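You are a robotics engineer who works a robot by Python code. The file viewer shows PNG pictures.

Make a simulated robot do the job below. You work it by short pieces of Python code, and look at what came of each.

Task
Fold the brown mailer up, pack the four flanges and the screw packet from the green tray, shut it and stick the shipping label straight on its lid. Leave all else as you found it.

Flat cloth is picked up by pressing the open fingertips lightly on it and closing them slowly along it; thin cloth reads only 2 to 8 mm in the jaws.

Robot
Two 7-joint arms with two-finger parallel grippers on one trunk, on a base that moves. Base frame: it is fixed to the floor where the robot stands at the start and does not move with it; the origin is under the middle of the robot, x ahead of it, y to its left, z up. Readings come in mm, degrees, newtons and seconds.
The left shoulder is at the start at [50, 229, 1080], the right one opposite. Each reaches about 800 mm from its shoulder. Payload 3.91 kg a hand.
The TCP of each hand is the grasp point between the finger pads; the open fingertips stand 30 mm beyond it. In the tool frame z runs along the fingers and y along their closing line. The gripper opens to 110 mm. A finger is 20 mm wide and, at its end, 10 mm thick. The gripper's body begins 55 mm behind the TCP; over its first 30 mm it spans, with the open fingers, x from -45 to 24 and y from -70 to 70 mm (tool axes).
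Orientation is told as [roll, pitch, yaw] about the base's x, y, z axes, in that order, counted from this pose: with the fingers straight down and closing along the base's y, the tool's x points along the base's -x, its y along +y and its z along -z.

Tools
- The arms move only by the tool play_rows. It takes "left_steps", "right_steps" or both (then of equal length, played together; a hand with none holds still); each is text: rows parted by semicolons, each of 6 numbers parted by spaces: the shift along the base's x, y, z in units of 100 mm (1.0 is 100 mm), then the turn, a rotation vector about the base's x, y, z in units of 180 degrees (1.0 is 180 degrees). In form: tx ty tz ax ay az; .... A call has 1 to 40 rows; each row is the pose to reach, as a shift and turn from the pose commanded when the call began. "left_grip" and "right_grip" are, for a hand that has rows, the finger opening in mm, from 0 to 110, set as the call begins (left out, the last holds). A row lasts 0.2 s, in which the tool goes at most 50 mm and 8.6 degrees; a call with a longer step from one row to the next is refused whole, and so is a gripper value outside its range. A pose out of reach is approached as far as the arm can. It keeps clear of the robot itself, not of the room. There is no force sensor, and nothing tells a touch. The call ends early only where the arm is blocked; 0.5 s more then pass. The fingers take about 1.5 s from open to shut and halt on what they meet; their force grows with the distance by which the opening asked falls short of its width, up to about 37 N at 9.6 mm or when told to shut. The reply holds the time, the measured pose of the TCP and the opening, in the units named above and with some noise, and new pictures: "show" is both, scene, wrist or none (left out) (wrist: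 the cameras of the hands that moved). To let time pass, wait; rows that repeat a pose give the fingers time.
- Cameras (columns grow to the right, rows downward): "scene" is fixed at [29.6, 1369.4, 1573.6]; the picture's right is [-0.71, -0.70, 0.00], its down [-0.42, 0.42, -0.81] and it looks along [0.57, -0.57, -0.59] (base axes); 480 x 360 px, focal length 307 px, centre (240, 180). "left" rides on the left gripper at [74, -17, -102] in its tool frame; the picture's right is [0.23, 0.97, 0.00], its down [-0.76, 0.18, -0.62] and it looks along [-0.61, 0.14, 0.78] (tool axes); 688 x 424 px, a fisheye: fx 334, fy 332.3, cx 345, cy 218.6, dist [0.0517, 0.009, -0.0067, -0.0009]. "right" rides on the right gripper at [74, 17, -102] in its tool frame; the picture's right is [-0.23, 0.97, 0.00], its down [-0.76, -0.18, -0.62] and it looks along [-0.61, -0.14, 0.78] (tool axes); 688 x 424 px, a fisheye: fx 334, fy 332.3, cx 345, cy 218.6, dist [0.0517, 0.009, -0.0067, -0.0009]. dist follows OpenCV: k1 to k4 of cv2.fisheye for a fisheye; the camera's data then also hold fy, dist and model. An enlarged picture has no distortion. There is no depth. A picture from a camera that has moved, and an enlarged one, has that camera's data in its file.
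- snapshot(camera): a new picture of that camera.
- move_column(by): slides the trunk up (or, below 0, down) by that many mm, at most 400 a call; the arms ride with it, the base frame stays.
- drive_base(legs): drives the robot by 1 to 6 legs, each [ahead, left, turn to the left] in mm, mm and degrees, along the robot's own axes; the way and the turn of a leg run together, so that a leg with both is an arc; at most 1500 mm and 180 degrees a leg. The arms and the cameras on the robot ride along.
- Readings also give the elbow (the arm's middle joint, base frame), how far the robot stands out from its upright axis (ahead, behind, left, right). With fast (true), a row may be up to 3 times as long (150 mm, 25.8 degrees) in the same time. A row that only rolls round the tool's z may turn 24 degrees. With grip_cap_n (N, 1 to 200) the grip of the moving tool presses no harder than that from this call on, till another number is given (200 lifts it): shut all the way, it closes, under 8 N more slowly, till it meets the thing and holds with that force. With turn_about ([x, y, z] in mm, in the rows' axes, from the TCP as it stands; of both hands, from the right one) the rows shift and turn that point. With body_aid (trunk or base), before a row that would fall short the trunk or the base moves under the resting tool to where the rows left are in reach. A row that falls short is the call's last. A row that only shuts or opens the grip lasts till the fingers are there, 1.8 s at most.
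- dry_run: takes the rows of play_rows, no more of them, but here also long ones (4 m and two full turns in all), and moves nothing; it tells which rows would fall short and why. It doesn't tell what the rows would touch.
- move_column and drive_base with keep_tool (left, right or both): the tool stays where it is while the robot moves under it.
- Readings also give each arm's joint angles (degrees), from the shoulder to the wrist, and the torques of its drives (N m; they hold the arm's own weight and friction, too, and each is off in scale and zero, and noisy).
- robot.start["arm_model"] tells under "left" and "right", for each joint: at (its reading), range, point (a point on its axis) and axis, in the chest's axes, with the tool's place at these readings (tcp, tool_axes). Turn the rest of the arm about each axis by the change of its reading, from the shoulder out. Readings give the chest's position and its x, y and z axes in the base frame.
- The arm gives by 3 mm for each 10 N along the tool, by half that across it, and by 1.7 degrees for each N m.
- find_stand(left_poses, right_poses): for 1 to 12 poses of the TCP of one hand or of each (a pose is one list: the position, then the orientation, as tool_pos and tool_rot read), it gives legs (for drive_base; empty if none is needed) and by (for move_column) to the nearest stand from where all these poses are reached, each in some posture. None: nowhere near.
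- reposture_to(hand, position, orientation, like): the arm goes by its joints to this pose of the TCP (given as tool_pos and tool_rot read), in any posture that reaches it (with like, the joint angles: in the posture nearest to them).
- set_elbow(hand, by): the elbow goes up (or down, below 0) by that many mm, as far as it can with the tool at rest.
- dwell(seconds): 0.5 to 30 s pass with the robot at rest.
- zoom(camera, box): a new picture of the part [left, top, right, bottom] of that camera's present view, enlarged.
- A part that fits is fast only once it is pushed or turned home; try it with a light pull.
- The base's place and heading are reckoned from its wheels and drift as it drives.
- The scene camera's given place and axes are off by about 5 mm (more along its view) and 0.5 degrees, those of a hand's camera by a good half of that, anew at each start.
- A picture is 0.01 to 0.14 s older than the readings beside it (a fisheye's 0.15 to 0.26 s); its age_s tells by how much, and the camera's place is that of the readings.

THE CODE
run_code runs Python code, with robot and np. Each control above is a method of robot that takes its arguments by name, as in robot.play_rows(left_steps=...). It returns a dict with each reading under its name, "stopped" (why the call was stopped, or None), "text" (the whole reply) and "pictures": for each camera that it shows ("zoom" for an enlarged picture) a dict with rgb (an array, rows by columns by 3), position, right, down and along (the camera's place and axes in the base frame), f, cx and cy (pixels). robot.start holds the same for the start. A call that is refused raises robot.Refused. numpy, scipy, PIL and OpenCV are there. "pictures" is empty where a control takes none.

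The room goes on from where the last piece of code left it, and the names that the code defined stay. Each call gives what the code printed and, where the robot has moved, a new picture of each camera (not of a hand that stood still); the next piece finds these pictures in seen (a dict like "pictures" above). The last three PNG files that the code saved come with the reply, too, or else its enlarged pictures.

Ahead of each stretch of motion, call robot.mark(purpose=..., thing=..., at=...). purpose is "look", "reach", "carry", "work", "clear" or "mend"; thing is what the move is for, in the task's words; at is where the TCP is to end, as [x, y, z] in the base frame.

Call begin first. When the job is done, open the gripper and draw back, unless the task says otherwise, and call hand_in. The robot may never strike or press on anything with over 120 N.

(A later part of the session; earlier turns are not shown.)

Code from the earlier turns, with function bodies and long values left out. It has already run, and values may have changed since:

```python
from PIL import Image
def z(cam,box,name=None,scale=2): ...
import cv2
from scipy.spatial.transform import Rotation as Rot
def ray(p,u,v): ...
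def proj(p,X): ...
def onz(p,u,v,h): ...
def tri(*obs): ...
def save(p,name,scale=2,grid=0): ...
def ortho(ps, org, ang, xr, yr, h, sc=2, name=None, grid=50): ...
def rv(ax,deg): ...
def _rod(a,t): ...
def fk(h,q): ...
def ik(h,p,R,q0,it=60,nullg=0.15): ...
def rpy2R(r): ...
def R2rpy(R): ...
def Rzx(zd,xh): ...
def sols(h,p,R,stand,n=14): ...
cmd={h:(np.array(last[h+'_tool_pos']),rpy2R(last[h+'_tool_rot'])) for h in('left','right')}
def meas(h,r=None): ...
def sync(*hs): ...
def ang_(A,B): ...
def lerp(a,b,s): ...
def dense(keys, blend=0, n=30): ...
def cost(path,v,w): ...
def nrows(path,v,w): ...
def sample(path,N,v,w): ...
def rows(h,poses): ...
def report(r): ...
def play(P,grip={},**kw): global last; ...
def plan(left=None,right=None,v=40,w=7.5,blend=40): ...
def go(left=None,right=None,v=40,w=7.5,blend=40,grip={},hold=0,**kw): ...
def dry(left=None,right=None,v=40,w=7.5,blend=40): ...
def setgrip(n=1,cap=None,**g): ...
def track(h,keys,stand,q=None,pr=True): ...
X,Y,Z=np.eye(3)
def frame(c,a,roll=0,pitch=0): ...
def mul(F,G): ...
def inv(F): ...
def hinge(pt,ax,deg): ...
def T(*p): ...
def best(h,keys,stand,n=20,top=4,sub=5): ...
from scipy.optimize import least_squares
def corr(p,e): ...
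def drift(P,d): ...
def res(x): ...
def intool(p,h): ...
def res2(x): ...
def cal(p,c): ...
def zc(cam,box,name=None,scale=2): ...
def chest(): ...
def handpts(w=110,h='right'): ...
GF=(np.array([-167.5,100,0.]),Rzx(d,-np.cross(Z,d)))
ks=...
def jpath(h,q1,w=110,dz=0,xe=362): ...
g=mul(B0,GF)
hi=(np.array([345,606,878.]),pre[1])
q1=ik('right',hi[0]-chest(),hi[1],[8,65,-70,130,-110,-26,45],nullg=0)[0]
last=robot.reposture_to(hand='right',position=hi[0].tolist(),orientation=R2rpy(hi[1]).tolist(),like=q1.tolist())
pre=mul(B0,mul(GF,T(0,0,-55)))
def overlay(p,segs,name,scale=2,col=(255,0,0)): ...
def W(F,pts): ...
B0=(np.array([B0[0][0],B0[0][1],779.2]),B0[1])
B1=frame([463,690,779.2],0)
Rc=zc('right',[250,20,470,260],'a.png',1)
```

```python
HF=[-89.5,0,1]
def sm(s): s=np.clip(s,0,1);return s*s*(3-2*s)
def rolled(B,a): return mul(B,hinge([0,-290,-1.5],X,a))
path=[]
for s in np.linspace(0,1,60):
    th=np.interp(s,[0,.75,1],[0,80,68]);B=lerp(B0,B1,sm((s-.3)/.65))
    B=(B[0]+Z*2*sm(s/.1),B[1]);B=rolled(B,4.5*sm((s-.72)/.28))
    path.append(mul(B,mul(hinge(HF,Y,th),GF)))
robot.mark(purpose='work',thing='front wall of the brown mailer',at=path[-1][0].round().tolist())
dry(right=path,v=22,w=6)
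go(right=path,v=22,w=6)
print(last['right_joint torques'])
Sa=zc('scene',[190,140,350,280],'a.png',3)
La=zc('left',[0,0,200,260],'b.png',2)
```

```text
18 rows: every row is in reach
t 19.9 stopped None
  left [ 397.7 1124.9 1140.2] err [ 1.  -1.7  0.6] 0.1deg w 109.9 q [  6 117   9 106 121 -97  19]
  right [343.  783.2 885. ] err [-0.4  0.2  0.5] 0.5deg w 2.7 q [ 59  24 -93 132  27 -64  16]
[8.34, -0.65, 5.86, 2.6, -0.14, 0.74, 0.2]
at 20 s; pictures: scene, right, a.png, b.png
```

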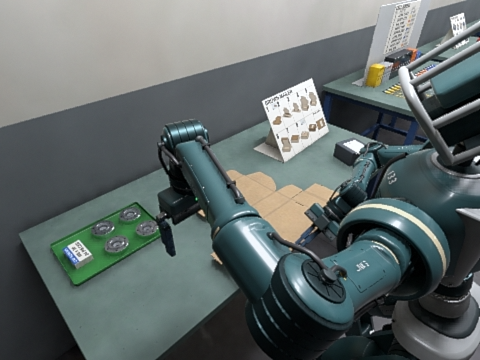

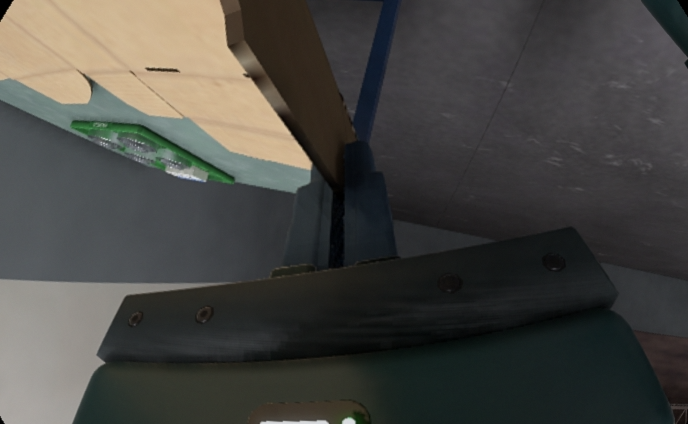

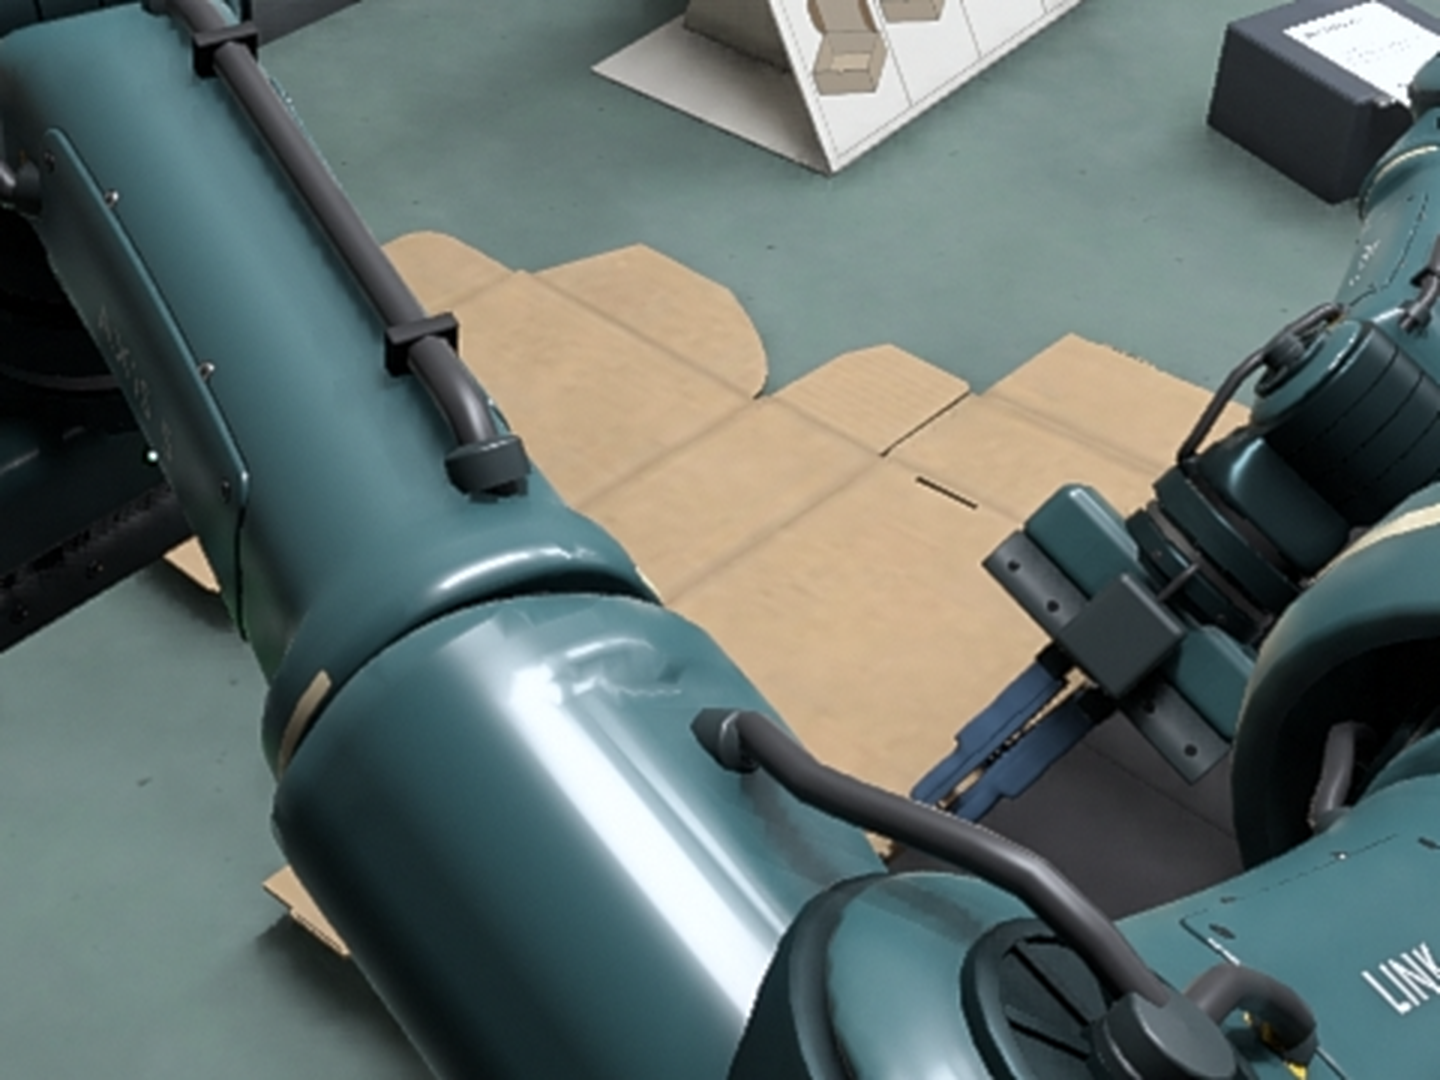

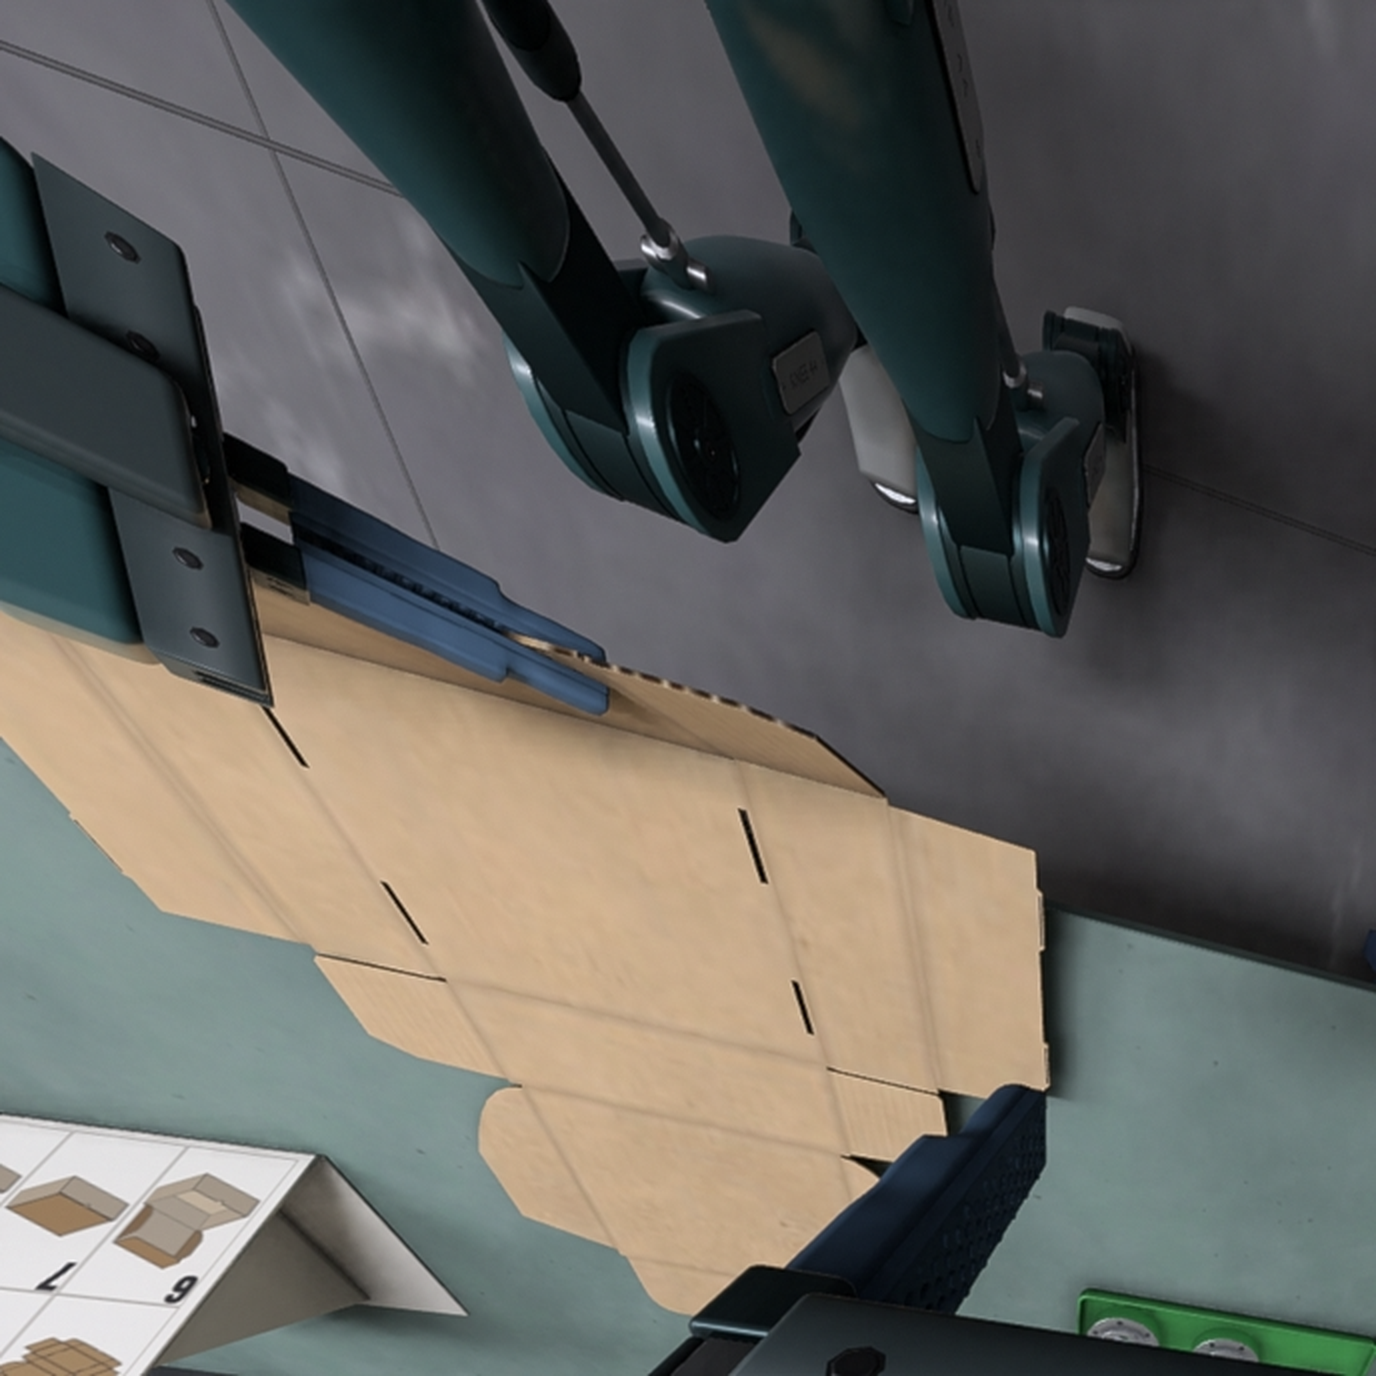

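```python
I_=(np.zeros(3),np.eye(3))
def panels(B,A):
    g=lambda k:A.get(k,0);F={}
    F['base']=B
    F['front']=mul(B,hinge([-89.5,0,0],Y,g('f')));F['back']=mul(B,hinge([89.5,0,0],Y,-g('b')))
    F['lid']=mul(F['back'],hinge([168,0,0],Y,-g('l')));F['tuck']=mul(F['lid'],hinge([343,0,0],Y,-g('t')))
    for s,n in((1,'L'),(-1,'R')):
        F['ef'+n]=mul(F['front'],hinge([0,s*131,0],X,s*g('ef'+n)));F['eb'+n]=mul(F['back'],hinge([0,s*131,0],X,s*g('eb'+n)))
        F['w'+n]=mul(F['lid'],hinge([0,s*122,0],X,s*g('w'+n)))
        F['s'+n]=mul(B,hinge([0,s*133.5,0],X,s*g('s'+n)));F['r'+n]=mul(F['s'+n],hinge([0,s*212.5,0],X,s*g('r'+n)));F['i'+n]=mul(F['r'+n],hinge([0,s*219,0],X,s*g('i'+n)))
    return F
def rect(x0,x1,y0,y1): return [(x0,y0),(x1,y0),(x1,y1),(x0,y1),(x0,y0)]
OUT={'base':[rect(-89.5,89.5,-133.5,133.5)]+[rect(a*29.3,a*65.6,b*124.7,b*129.2) for a in(1,-1) for b in(1,-1)],'front':[rect(-167.5,-89.5,-131,131)],'back':[rect(89.5,168,-131,131)],'lid':[rect(168,343,-122,122)],'tuck':[[(343,118),(397,118),(410,112),(415,98),(415,-98),(410,-112),(397,-118),(343,-118)]]}
ear=np.array([(92,131),(92,211),(96,215.3),(149.7,215.3),(161.7,190.5),(165,131)])
wing=np.array([(170,122),(173,136),(182,152),(200,167),(222,180),(244,190.5),(311.5,190.5),(337,122)])
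for s,n in((1,'L'),(-1,'R')):
    OUT['ef'+n]=[ear*[-1,s]];OUT['eb'+n]=[ear*[1,s]];OUT['w'+n]=[wing*[1,s]]
    OUT['s'+n]=[np.array(rect(-91,91,133.5,212.5))*[1,s]];OUT['r'+n]=[np.array(rect(-86.5,86.5,212.5,219))*[1,s]]
    OUT['i'+n]=[np.array([(86.5,219),(83.5,294.7),(64,294.7),(63,298),(32,298),(31,294.7),(-31,294.7),(-32,298),(-63,298),(-64,294.7),(-83.5,294.7),(-86.5,219)])*[1,s]]
def segs(B,A,zz=0,only=None):
    F=panels(B,A);return [W(F[k],np.c_[np.array(o,float),np.full(len(o),zz)]) for k in OUT if only is None or k in only for o in OUT[k]]
def fit(B,A,free,obs,planar=True,prior=0):
    # obs: (picture, scale, [(panel,(x,y,z),(u,v))])
    def mk(x):
        d=dict(zip(free,x));A2=dict(A)
        for k in free:
            if k not in('x','y','z','rx','ry','rz'):A2[k]=A.get(k,0)+d[k]
        g=lambda k:d.get(k,0)
        return (B[0]+[g('x'),g('y'),g('z')],Rot.from_rotvec(np.radians([g('rx'),g('ry'),g('rz')])).as_matrix()@B[1]),A2
    def rs(x):
        F=panels(*mk(x));r=[]
        for p,sc,L in obs:
            for k,pt,uv in L:
                o,dd=ray(p,uv[0]/sc,uv[1]/sc);v=W(F[k],pt)-o;r+=list(v-dd*(v@dd))
        return np.r_[r,x*0.01]
    s=least_squares(rs,np.zeros(len(free)));B2,A2=mk(s.x)
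    print('res',np.linalg.norm(s.fun[:-len(free)].reshape(-1,3),axis=1).round(1));print('B',B2[0],Rot.from_matrix(B2[1]).as_euler('xyz',degrees=True),{k:round(float(v),1) for k,v in A2.items()})
    return B2,A2
Bn=rolled((B1[0]+2*Z,B1[1]),4.5)
Bf,Af=fit(Bn,{'f':68},['x','y','z','rx','ry','rz','f','b','l','sL','sR'],[(La,2,[('base',(-65.6,127,1.4),(742,810)),('base',(-29.3,127,1.4),(764,882)),('base',(29.3,127,1.4),(796,982)),('base',(65.6,127,1.4),(811,1033)),('base',(-29.3,-127,1.4),(305,766)),('base',(29.3,-127,1.4),(385,883)),('base',(65.6,-127,1.4),(425,942)),('iL',(-83.5,294.7,1.4),(1035,851)),('iR',(83.5,-294.7,1.4),(163,910)),('efL',(-161.7,190.5,0),(815,733)),('wR',(311.5,-190.5,1.4),(522,1215)),('lid',(343,-122,1.4),(621,1254))]),(Sa,3,[('wR',(311.5,-190.5,1.4),(641,244)),('iR',(83.5,-294.7,1.4),(1071,333)),('ebR',(149.7,-215.3,1.4),(889,345)),('base',(65.6,-127,1.4),(918,479)),('base',(29.3,-127,1.4),(976,506)),('iL',(83.5,294.7,1.4),(263,883)),('wL',(311.5,190.5,1.4),(164,553))])])
overlay(La,segs(Bf,Af,1.4),'a.png')
print(W(panels(Bf,Af)['wL'],[[244,190,-1.4],[311,190,-1.4],[270,150,-1.4]]))
```

```text
res [ 8.7  7.2  4.5  3.7  3.2  1.8  3.7  3.8  1.  13.4  4.1  4.5  3.5  0.9  1.4  4.7  2.3  5.6 13.3]
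B [470.24 678.87 782.84] [0.12 0.84 0.23] {'f': 63.4, 'b': -9.1, 'l': 11.9, 'sL': 5.1, 'sR': -3.0}
[[712.29 869.88 769.66]
 [779.25 870.14 772.  ]
 [738.43 829.98 770.48]]
at 20 s; pictures: a.png
```

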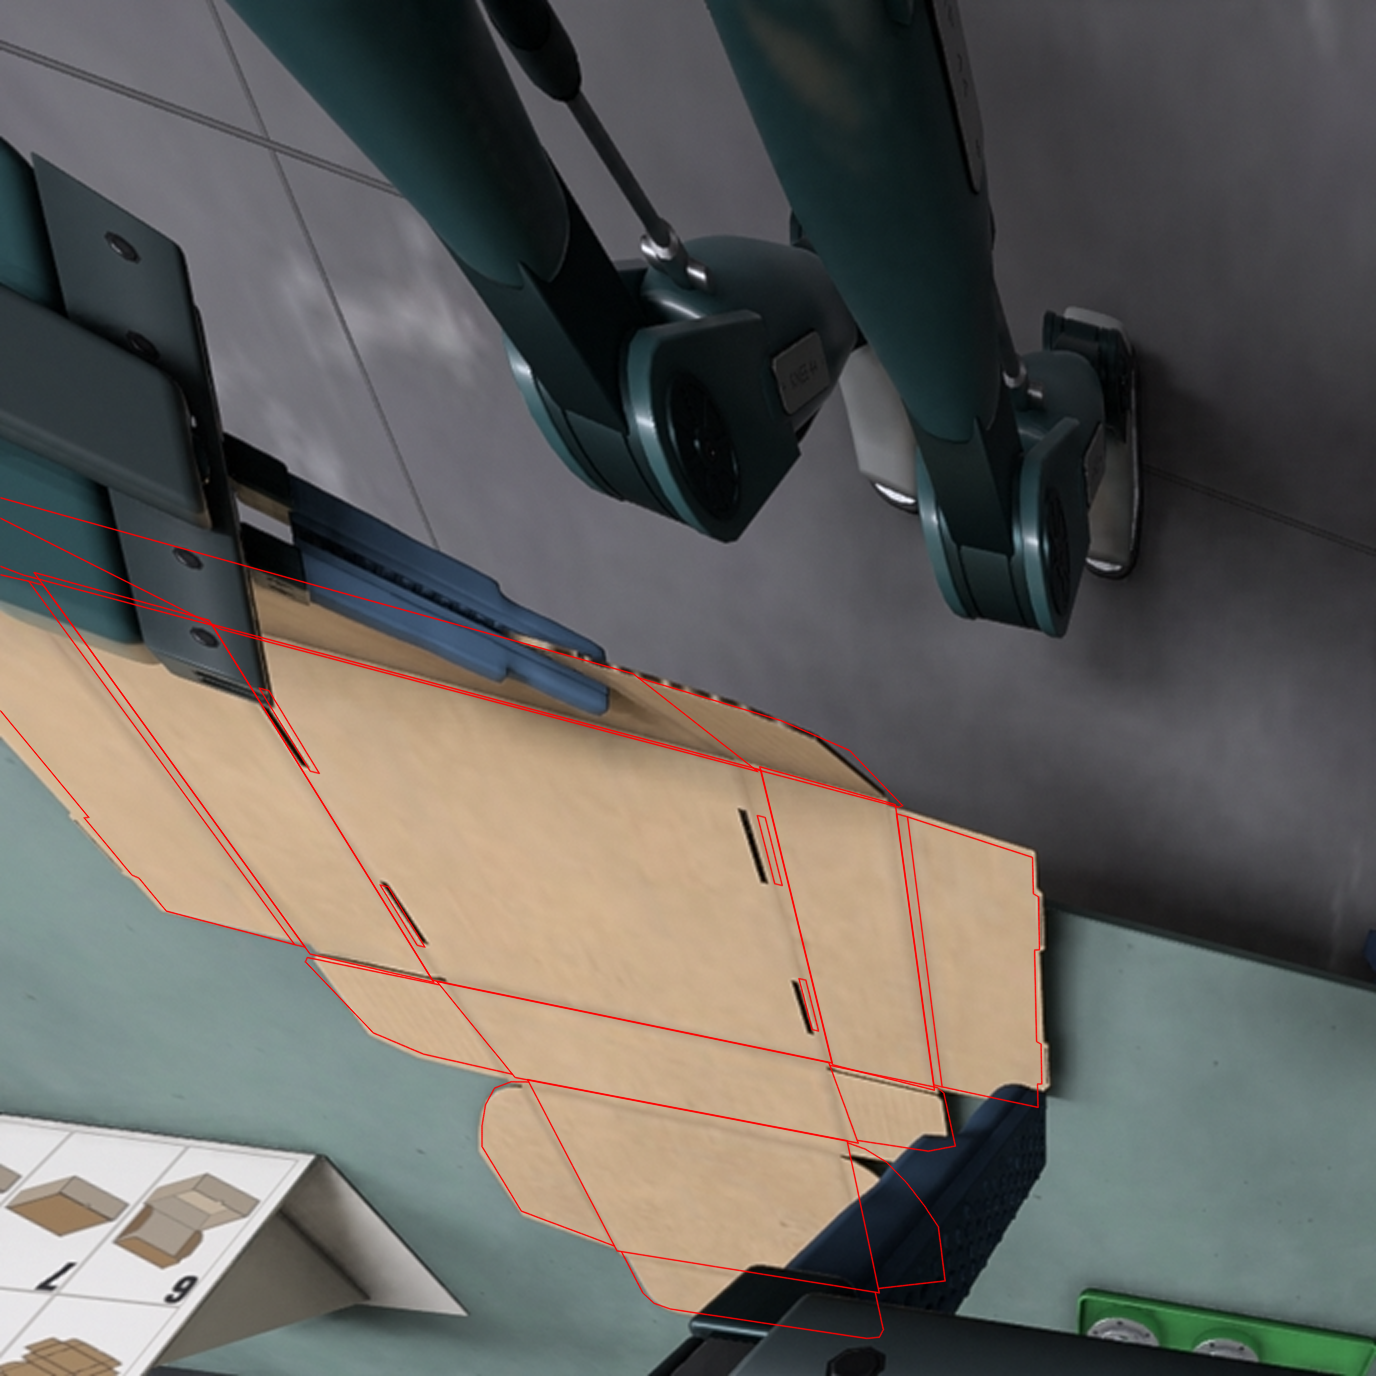

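```python
Rc=zc('right',[0,0,340,220])
overlay(La,segs(Bn,{'f':68},1.4),'a.png');overlay(Sa,segs(Bn,{'f':68},1.4),'b.png',3);overlay(Rc,segs(Bn,{'f':68},1.4),'c.png')
```

```text
at 20 s; pictures: a.png, b.png, c.png
```

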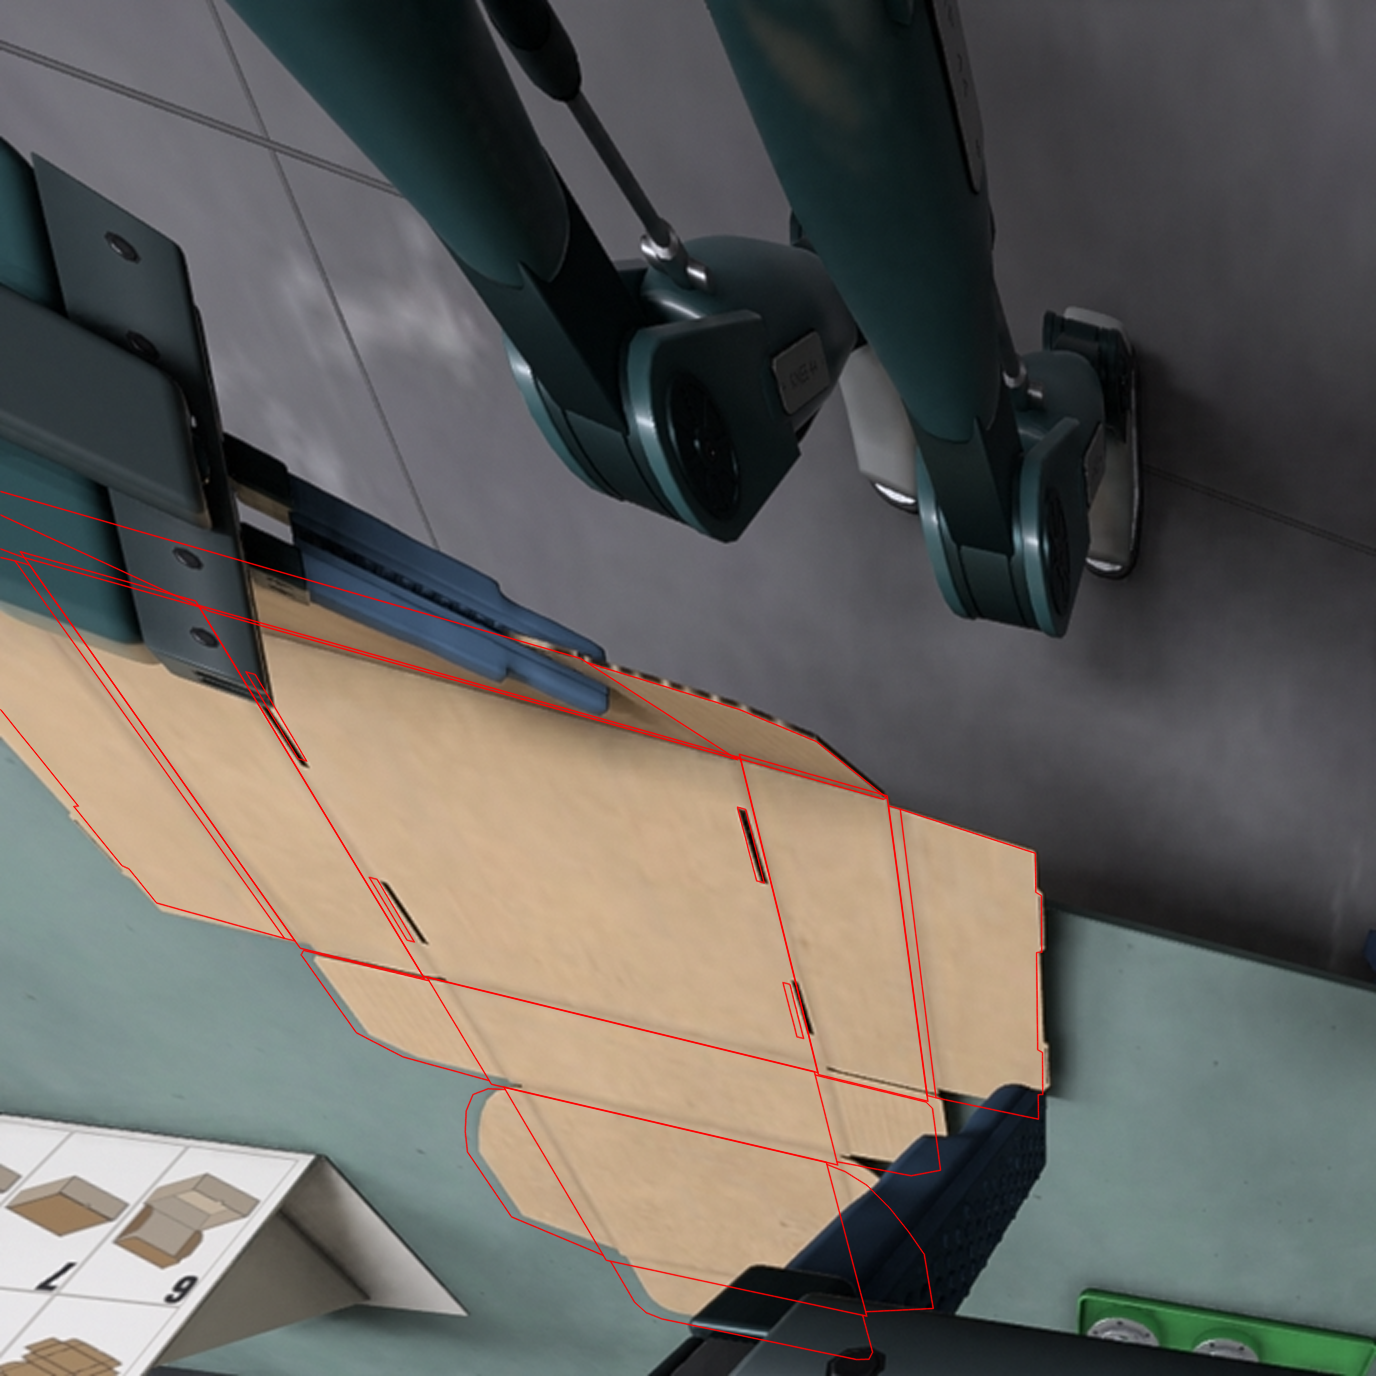

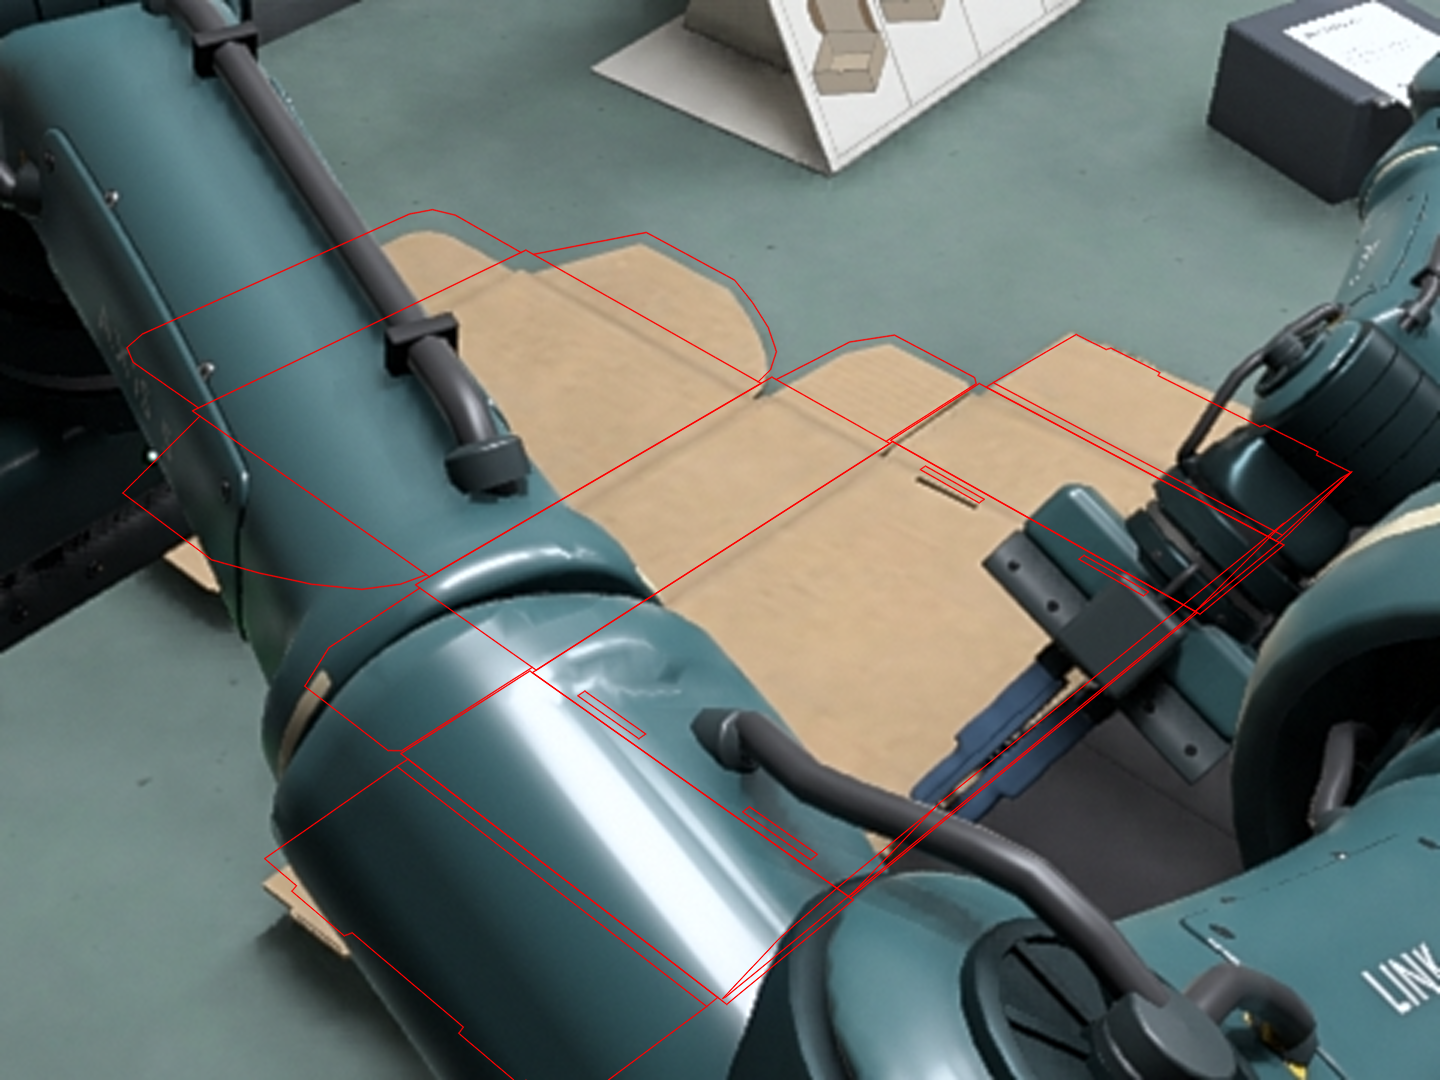

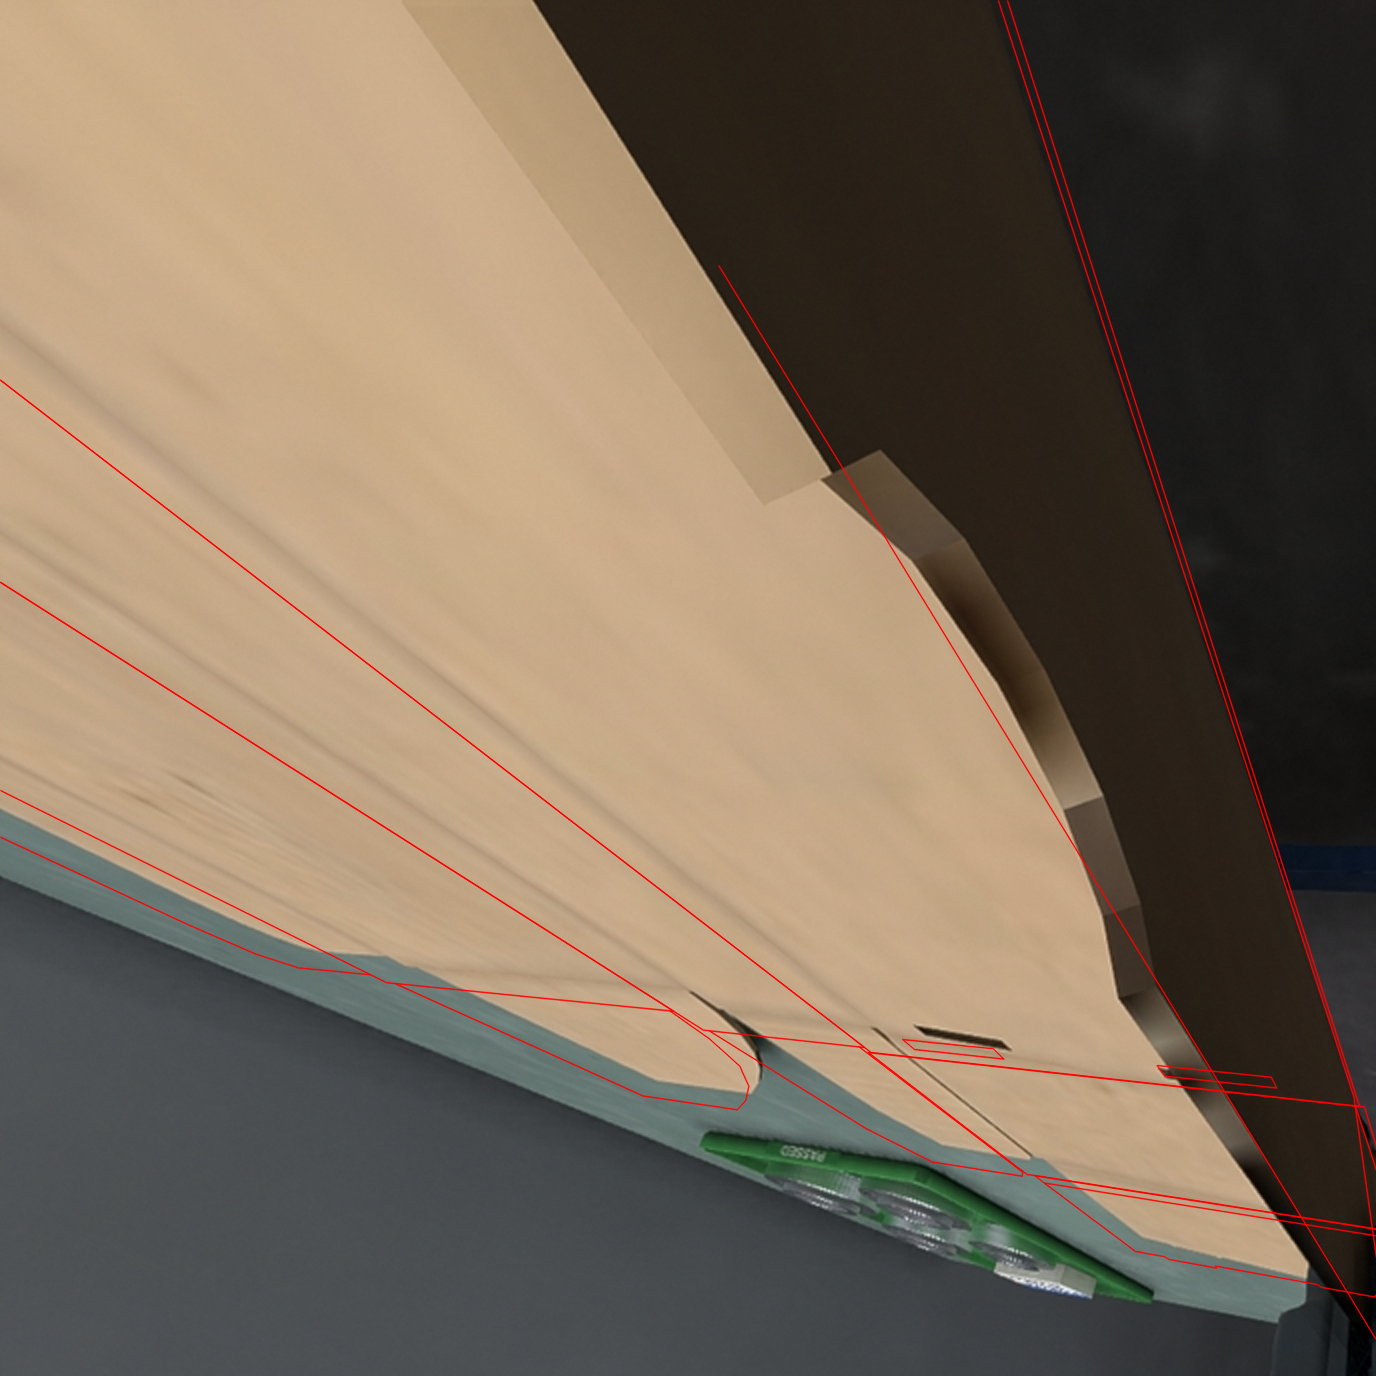

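```python
Bf,Af=fit(Bn,{'f':68},['x','y','z','rx','ry','rz','f','b','l','sL','sR'],[(La,2,[('base',(-65.6,127,1.4),(742,810)),('base',(-29.3,127,1.4),(764,882)),('base',(29.3,127,1.4),(796,982)),('base',(65.6,127,1.4),(811,1033)),('base',(-29.3,-127,1.4),(305,766)),('base',(29.3,-127,1.4),(385,883)),('base',(65.6,-127,1.4),(425,942)),('iL',(-83.5,294.7,1.4),(1035,851)),('iR',(83.5,-294.7,1.4),(163,910)),('wR',(311.5,-190.5,1.4),(522,1215)),('lid',(343,-122,1.4),(621,1254))]),(Sa,3,[('wR',(311.5,-190.5,1.4),(641,244)),('iR',(83.5,-294.7,1.4),(1071,333)),('ebR',(149.7,-215.3,1.4),(889,345)),('base',(65.6,-127,1.4),(918,479)),('base',(29.3,-127,1.4),(976,506)),('iL',(83.5,294.7,1.4),(263,883))]),(Rc,2,[('wL',(311.5,190.5,1.4),(656,1081)),('base',(65.6,127,1.4),(919,1029)),('base',(29.3,127,1.4),(1006,1046)),('iL',(83.5,294.7,1.4),(1143,1238))])])
print(W(panels(Bf,Af)['wL'],[[244,190,-1.4],[311,190,-1.4],[270,150,-1.4]]))
TZ=777.7
psi=np.radians(30);tl=np.radians(8)
d=np.array([np.sin(psi)*np.cos(tl),-np.cos(psi)*np.cos(tl),-np.sin(tl)])
for sg in(1,-1):
    R=Rzx(d,sg*np.cross(Z,d));up=R[:,1]*np.sign(R[2,1])
    tip=np.array([463+268,690+150,TZ+15]) # pad corner of the lower finger
    GS=(tip-30*d+55*up,R);H=GS[0]+handpts(110,'left')@R.T;print(sg,GS[0],'lowest',np.sort(H[:,2])[:8]-TZ,'cam',W(GS,[74,-17,-102]))
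    preS=(GS[0]-75*np.r_[d[:2],0]+[0,0,90],R)
    for q,mg,el in sols('left',preS[0],preS[1],chest(),30):print('  ',q.round(0),round(mg),el.round(0))
```

```text
res [0.5 0.5 1.1 1.2 1.2 1.3 0.3 0.8 1.1 2.  2.4 0.9 0.6 1.  1.  0.2 1.2 1.4 1.1 0.9 1. ]
B [463.69 690.64 802.01] [4.14 4.34 0.59] {'f': 68.0, 'b': 6.1, 'l': -2.9, 'sL': -0.0, 'sR': 2.6}
[[706.43 881.85 808.52]
 [773.42 882.26 807.24]
 [732.62 842.11 805.15]]
1 [719.97 859.1  851.34] lowest [ 5.02  5.02  5.1   5.1  11.98 11.98 15.   15.  ] cam [732.37 985.62 848.7 ]
   [ 65.  48. -81.  65.  -6.  43. -14.] 63 [ 307. 1150. 1052.]
   [ 52.  45. -55.  65. -32.  46.  -0.] 63 [ 295. 1137. 1006.]
   [ 41.  35. -28.  65. -59.  56.  11.] 58 [ 289. 1103.  958.]
   [ 37.  18.   3.  65. -90.  73.  17.] 41 [ 298. 1029.  918.]
   [  91.   43. -130.   65. -138.  -49.  140.] 17 [ 342. 1132. 1133.]
   [  91.   -8.  129.   65.  -39. -102.  142.] 13 [ 415.  905. 1133.]
   [  37.   18.    3.   65.   90.  -73. -163.] 9 [ 298. 1028.  918.]
   [  40.   34.  -25.   65.  118.  -57. -168.] 4 [ 289. 1097.  953.]
-1 [719.97 859.1  851.34] lowest [ 5.02  5.02  5.1   5.1  11.98 11.98 15.   15.  ] cam [606.57 907.52 882.37]
   [ 37.  24.  -7.  65. 100. -67.  16.] 47 [ 292. 1057.  927.]
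   [ 45.  40. -39.  65. 132. -51.   7.] 32 [ 290. 1120.  978.]
   [  82.   47. -112.   65.   25.   45.  149.] 23 [ 327. 1146. 1104.]
   [  89.   44. -126.   65. -142.  -48.  -38.] 21 [ 338. 1136. 1126.]
   [  58.  -13.   68.   65.   25. -106.   -4.] 9 [370. 881. 986.]
   [  37.   23.   -6.   65.  -81.   68. -164.] 8 [ 293. 1053.  925.]
   [ 95.  -3. 140.  65. 130.  97. 137.] 7 [ 416.  926. 1155.]
   [  42.   37.  -32.   65.  -55.   54. -170.] 2 [ 289. 1110.  966.]
at 20 s; pictures: none, as the robot has not moved
```

```python
R=Rzx(d,np.cross(Z,d));up=R[:,1]*np.sign(R[2,1])
tip=np.array([463+270,690+148,TZ+14.5]);GS=(tip-30*d+55*up,R)
preS=(GS[0]-85*np.r_[d[:2],0]+[0,0,70],R)
for q0 in([65,48,-81,65,-6,43,-14],[52,45,-55,65,-32,46,0]):
    q1=ik('left',preS[0]-chest(),preS[1],q0,nullg=0)[0];print(q1);jpath('left',q1,xe=400)
```

```text
[ 62.68  47.62 -79.94  62.32  -5.19  44.93 -16.91]
0.0 tcp [ 396. 1127. 1142.] dir [-0.  0. -1.] low 1111.0 wrist [ 396. 1126. 1332.] elbow [ 109. 1206. 1287.]
0.12 tcp [ 462. 1201. 1111.] dir [ 0.34  0.03 -0.94] low 1079.0 wrist [ 397. 1194. 1290.] elbow [ 102. 1226. 1241.]
0.25 tcp [ 516. 1267. 1080.] dir [ 0.59  0.13 -0.8 ] low 1045.0 wrist [ 405. 1242. 1232.] elbow [ 107. 1238. 1193.]
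0.38 tcp [ 566. 1306. 1049.] dir [ 0.76  0.22 -0.61] low 1008.0 wrist [ 422. 1265. 1165.] elbow [ 123. 1241. 1148.]
0.5 tcp [ 616. 1304. 1021.] dir [ 0.89  0.21 -0.41] low 969.0 wrist [ 448. 1264. 1099.] elbow [ 148. 1237. 1107.]
0.62 tcp [ 666. 1255.  999.] dir [ 0.97  0.07 -0.22] low 929.0 wrist [ 481. 1241. 1040.] elbow [ 182. 1225. 1075.]
0.75 tcp [ 702. 1161.  980.] dir [ 0.98 -0.21 -0.07] low 908.0 wrist [ 517. 1200.  993.] elbow [ 222. 1205. 1052.]
0.88 tcp [ 709. 1042.  956.] dir [ 0.83 -0.56 -0.03] low 886.0 wrist [ 553. 1149.  962.] elbow [ 264. 1179. 1041.]
1.0 tcp [680. 930. 921.] dir [ 0.5  -0.86 -0.14] low 852.0 wrist [ 586. 1093.  947.] elbow [ 305. 1147. 1042.]
[ 49.72  43.75 -53.94  62.31 -30.89  48.09  -3.61]
0.0 tcp [ 396. 1127. 1142.] dir [-0.  0. -1.] low 1111.0 wrist [ 396. 1126. 1332.] elbow [ 109. 1206. 1287.]
0.12 tcp [ 470. 1204. 1121.] dir [ 0.38  0.08 -0.92] low 1087.0 wrist [ 398. 1189. 1296.] elbow [ 105. 1226. 1240.]
0.25 tcp [ 529. 1275. 1106.] dir [ 0.65  0.2  -0.74] low 1068.0 wrist [ 407. 1236. 1245.] elbow [ 111. 1238. 1190.]
0.38 tcp [ 578. 1319. 1091.] dir [ 0.82  0.3  -0.49] low 1049.0 wrist [ 423. 1262. 1185.] elbow [ 126. 1241. 1142.]
0.5 tcp [ 624. 1319. 1074.] dir [ 0.93  0.28 -0.25] low 1003.0 wrist [ 447. 1266. 1121.] elbow [ 149. 1236. 1098.]
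0.62 tcp [ 668. 1269. 1053.] dir [ 0.99  0.11 -0.05] low 967.0 wrist [ 479. 1249. 1062.] elbow [ 180. 1222. 1060.]
0.75 tcp [ 701. 1173. 1022.] dir [ 0.98 -0.2   0.06] low 940.0 wrist [ 515. 1211. 1011.] elbow [ 215. 1200. 1030.]
0.88 tcp [ 708. 1049.  978.] dir [ 0.82 -0.57  0.03] low 906.0 wrist [ 552. 1158.  972.] elbow [ 254. 1170. 1009.]
1.0 tcp [680. 930. 921.] dir [ 0.5  -0.86 -0.14] low 852.0 wrist [ 586. 1093.  947.] elbow [ 292. 1134.  998.]
at 20 s; pictures: none, as the robot has not moved
```

```python
ks=[preS,(preS[0]-[0,0,60],preS[1]),GS]
for th,ps in((25,28),(60,15),(90,-5),(115,-5)):
    ps=np.radians(ps);dd=np.array([np.sin(ps),-np.cos(ps),0]);ks.append(mul(B1,mul(hinge([90,0,0],Y,-th),(np.array([255,175,0.]),Rzx(dd,np.cross(Z,dd))))))
dry(left=ks,blend=0);
dry(left=ks[:1],blend=0);
```

```text
44 rows: left hand would fall short: row 16, 19, 20, 21, 22, 23, 24, 25, 26, 27, 28, 29, 30, 31, 32, 33, 34, 35, 36, 37, 38, 39, 40 (row 16: joint 1 at its end (1 is at the shoulder); short by 37.0 mm and 14.0 degrees; another posture of the arm reaches the last pose; with body_aid the robot looks for a place from which the rows are in reach)
23 rows: left hand would fall short: row 21, 22, 23 (row 21: joint 1, 2 at its end (1 is at the shoulder); short by 17.0 mm and 6.0 degrees; another posture of the arm reaches the last pose; with body_aid the robot looks for a place from which the rows are in reach)
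at 20 s; pictures: scene
```

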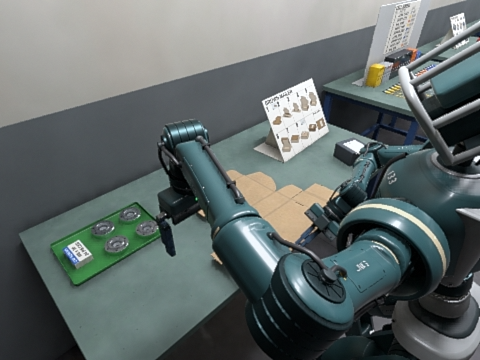

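```python
robot.mark(purpose='reach',thing='lid wing of the brown mailer',at=GS[0].round().tolist())
q1=ik('left',preS[0]-chest(),preS[1],[65,48,-81,65,-6,43,-14],nullg=0)[0]
last=robot.reposture_to(hand='left',position=preS[0].tolist(),orientation=R2rpy(preS[1]).tolist(),like=q1.tolist())
cmd['left']=preS;report(last);print(last['chest position'])
dry(left=ks[1:],blend=0);
La=zc('left',[220,20,520,270]);overlay(La,segs(Bf,Af,1.4),'a.png')
```

```text
t 24.1 stopped None
  left [679.2 931.2 920.9] err [-0.7  1.2  0.1] 0.2deg w 109.9 q [ 63  48 -81  63  -4  45 -17]
  right [343.4 783.2 885.2] err [0.  0.2 0.7] 0.7deg w 2.7 q [ 60  24 -93 132  27 -64  16]
[54.9, 702.6, 1140.2]
23 rows: left hand would fall short: row 9 (row 9: the arm is stretched; short by 4.0 mm and 6.0 degrees; another posture of the arm reaches the last pose; with body_aid the robot looks for a place from which the rows are in reach)
at 24 s; pictures: scene, left, a.png
```

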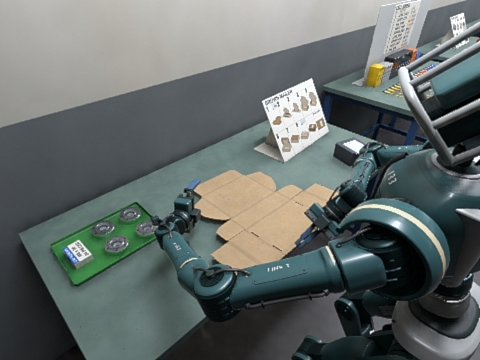

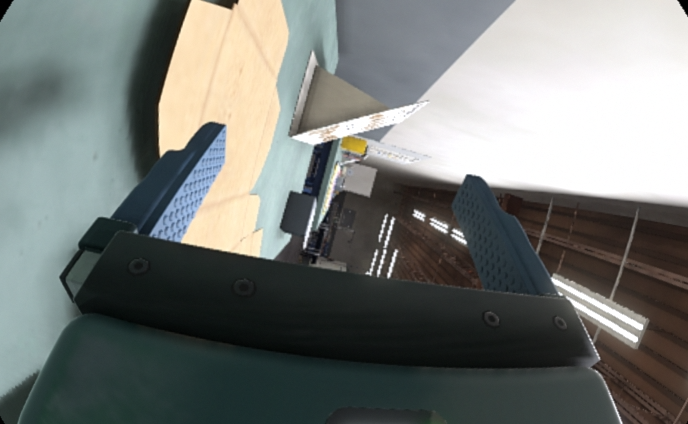

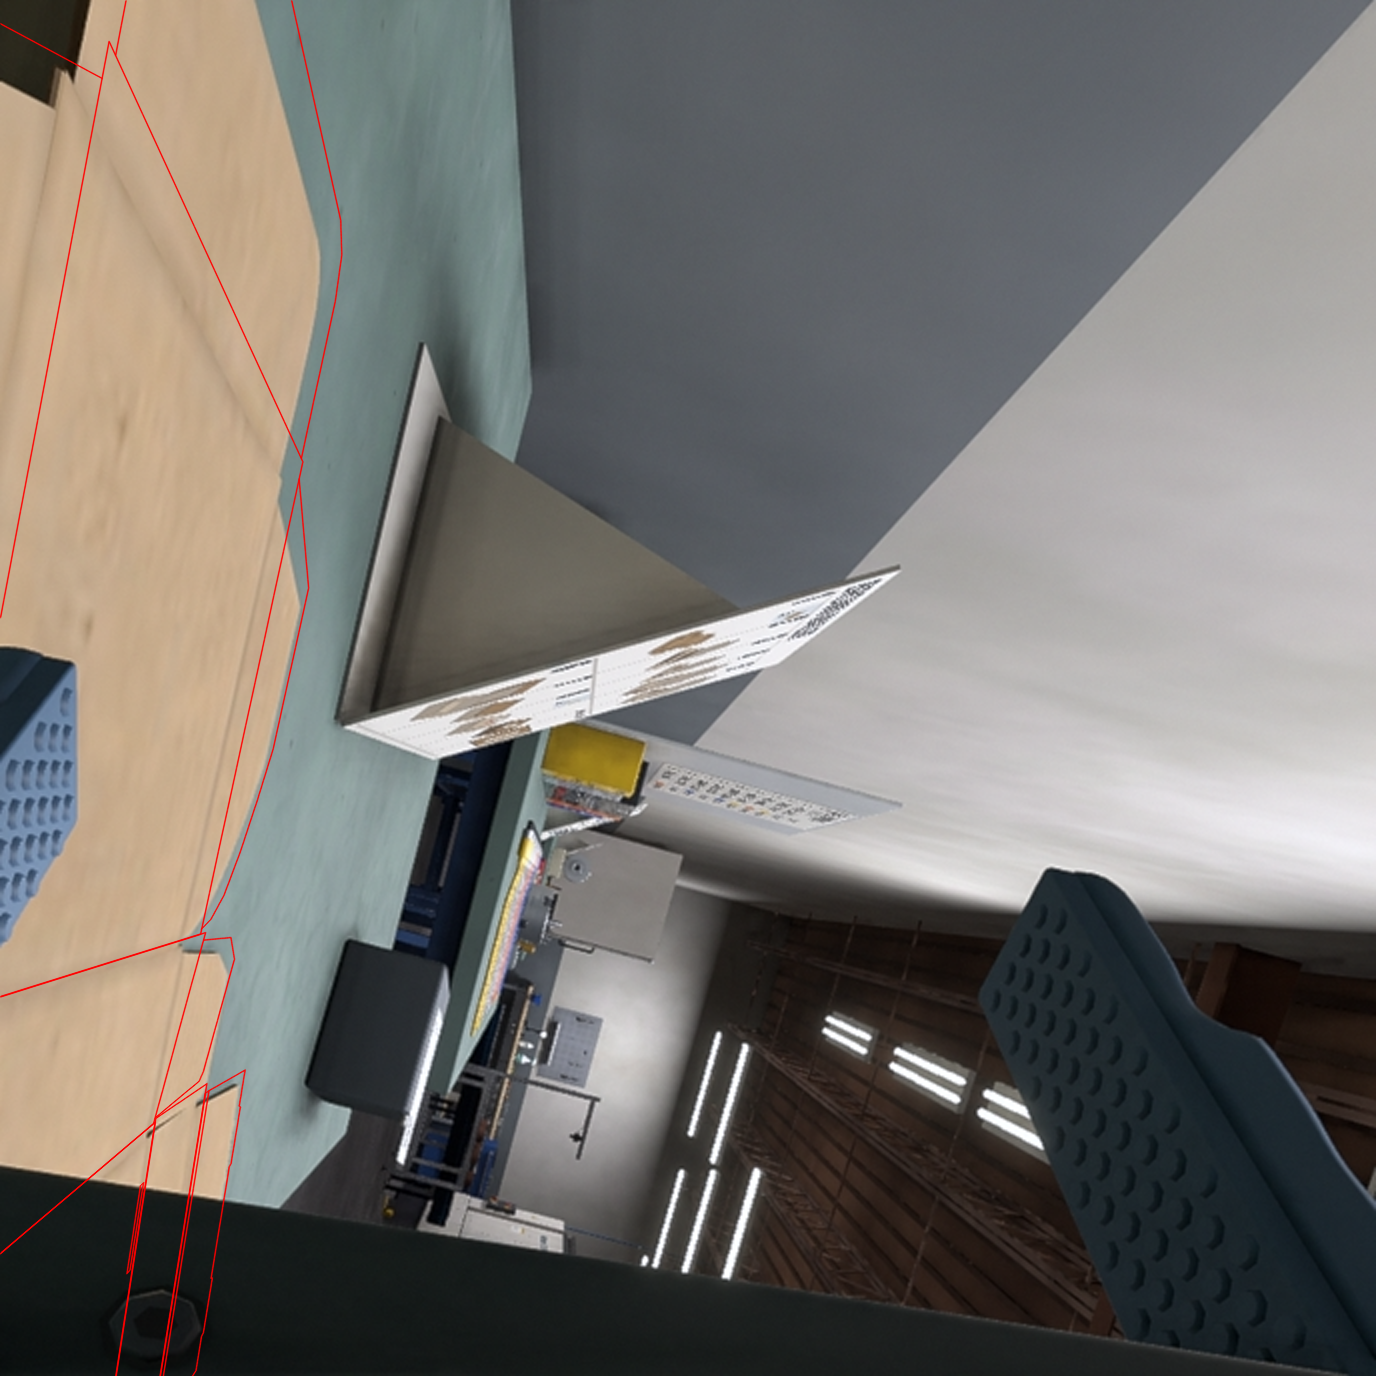

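```python
La=zc('left',[110,0,300,230],'a.png');Sa=zc('scene',[170,160,290,250],'b.png',3)
```

```text
at 24 s; pictures: a.png, b.png
```

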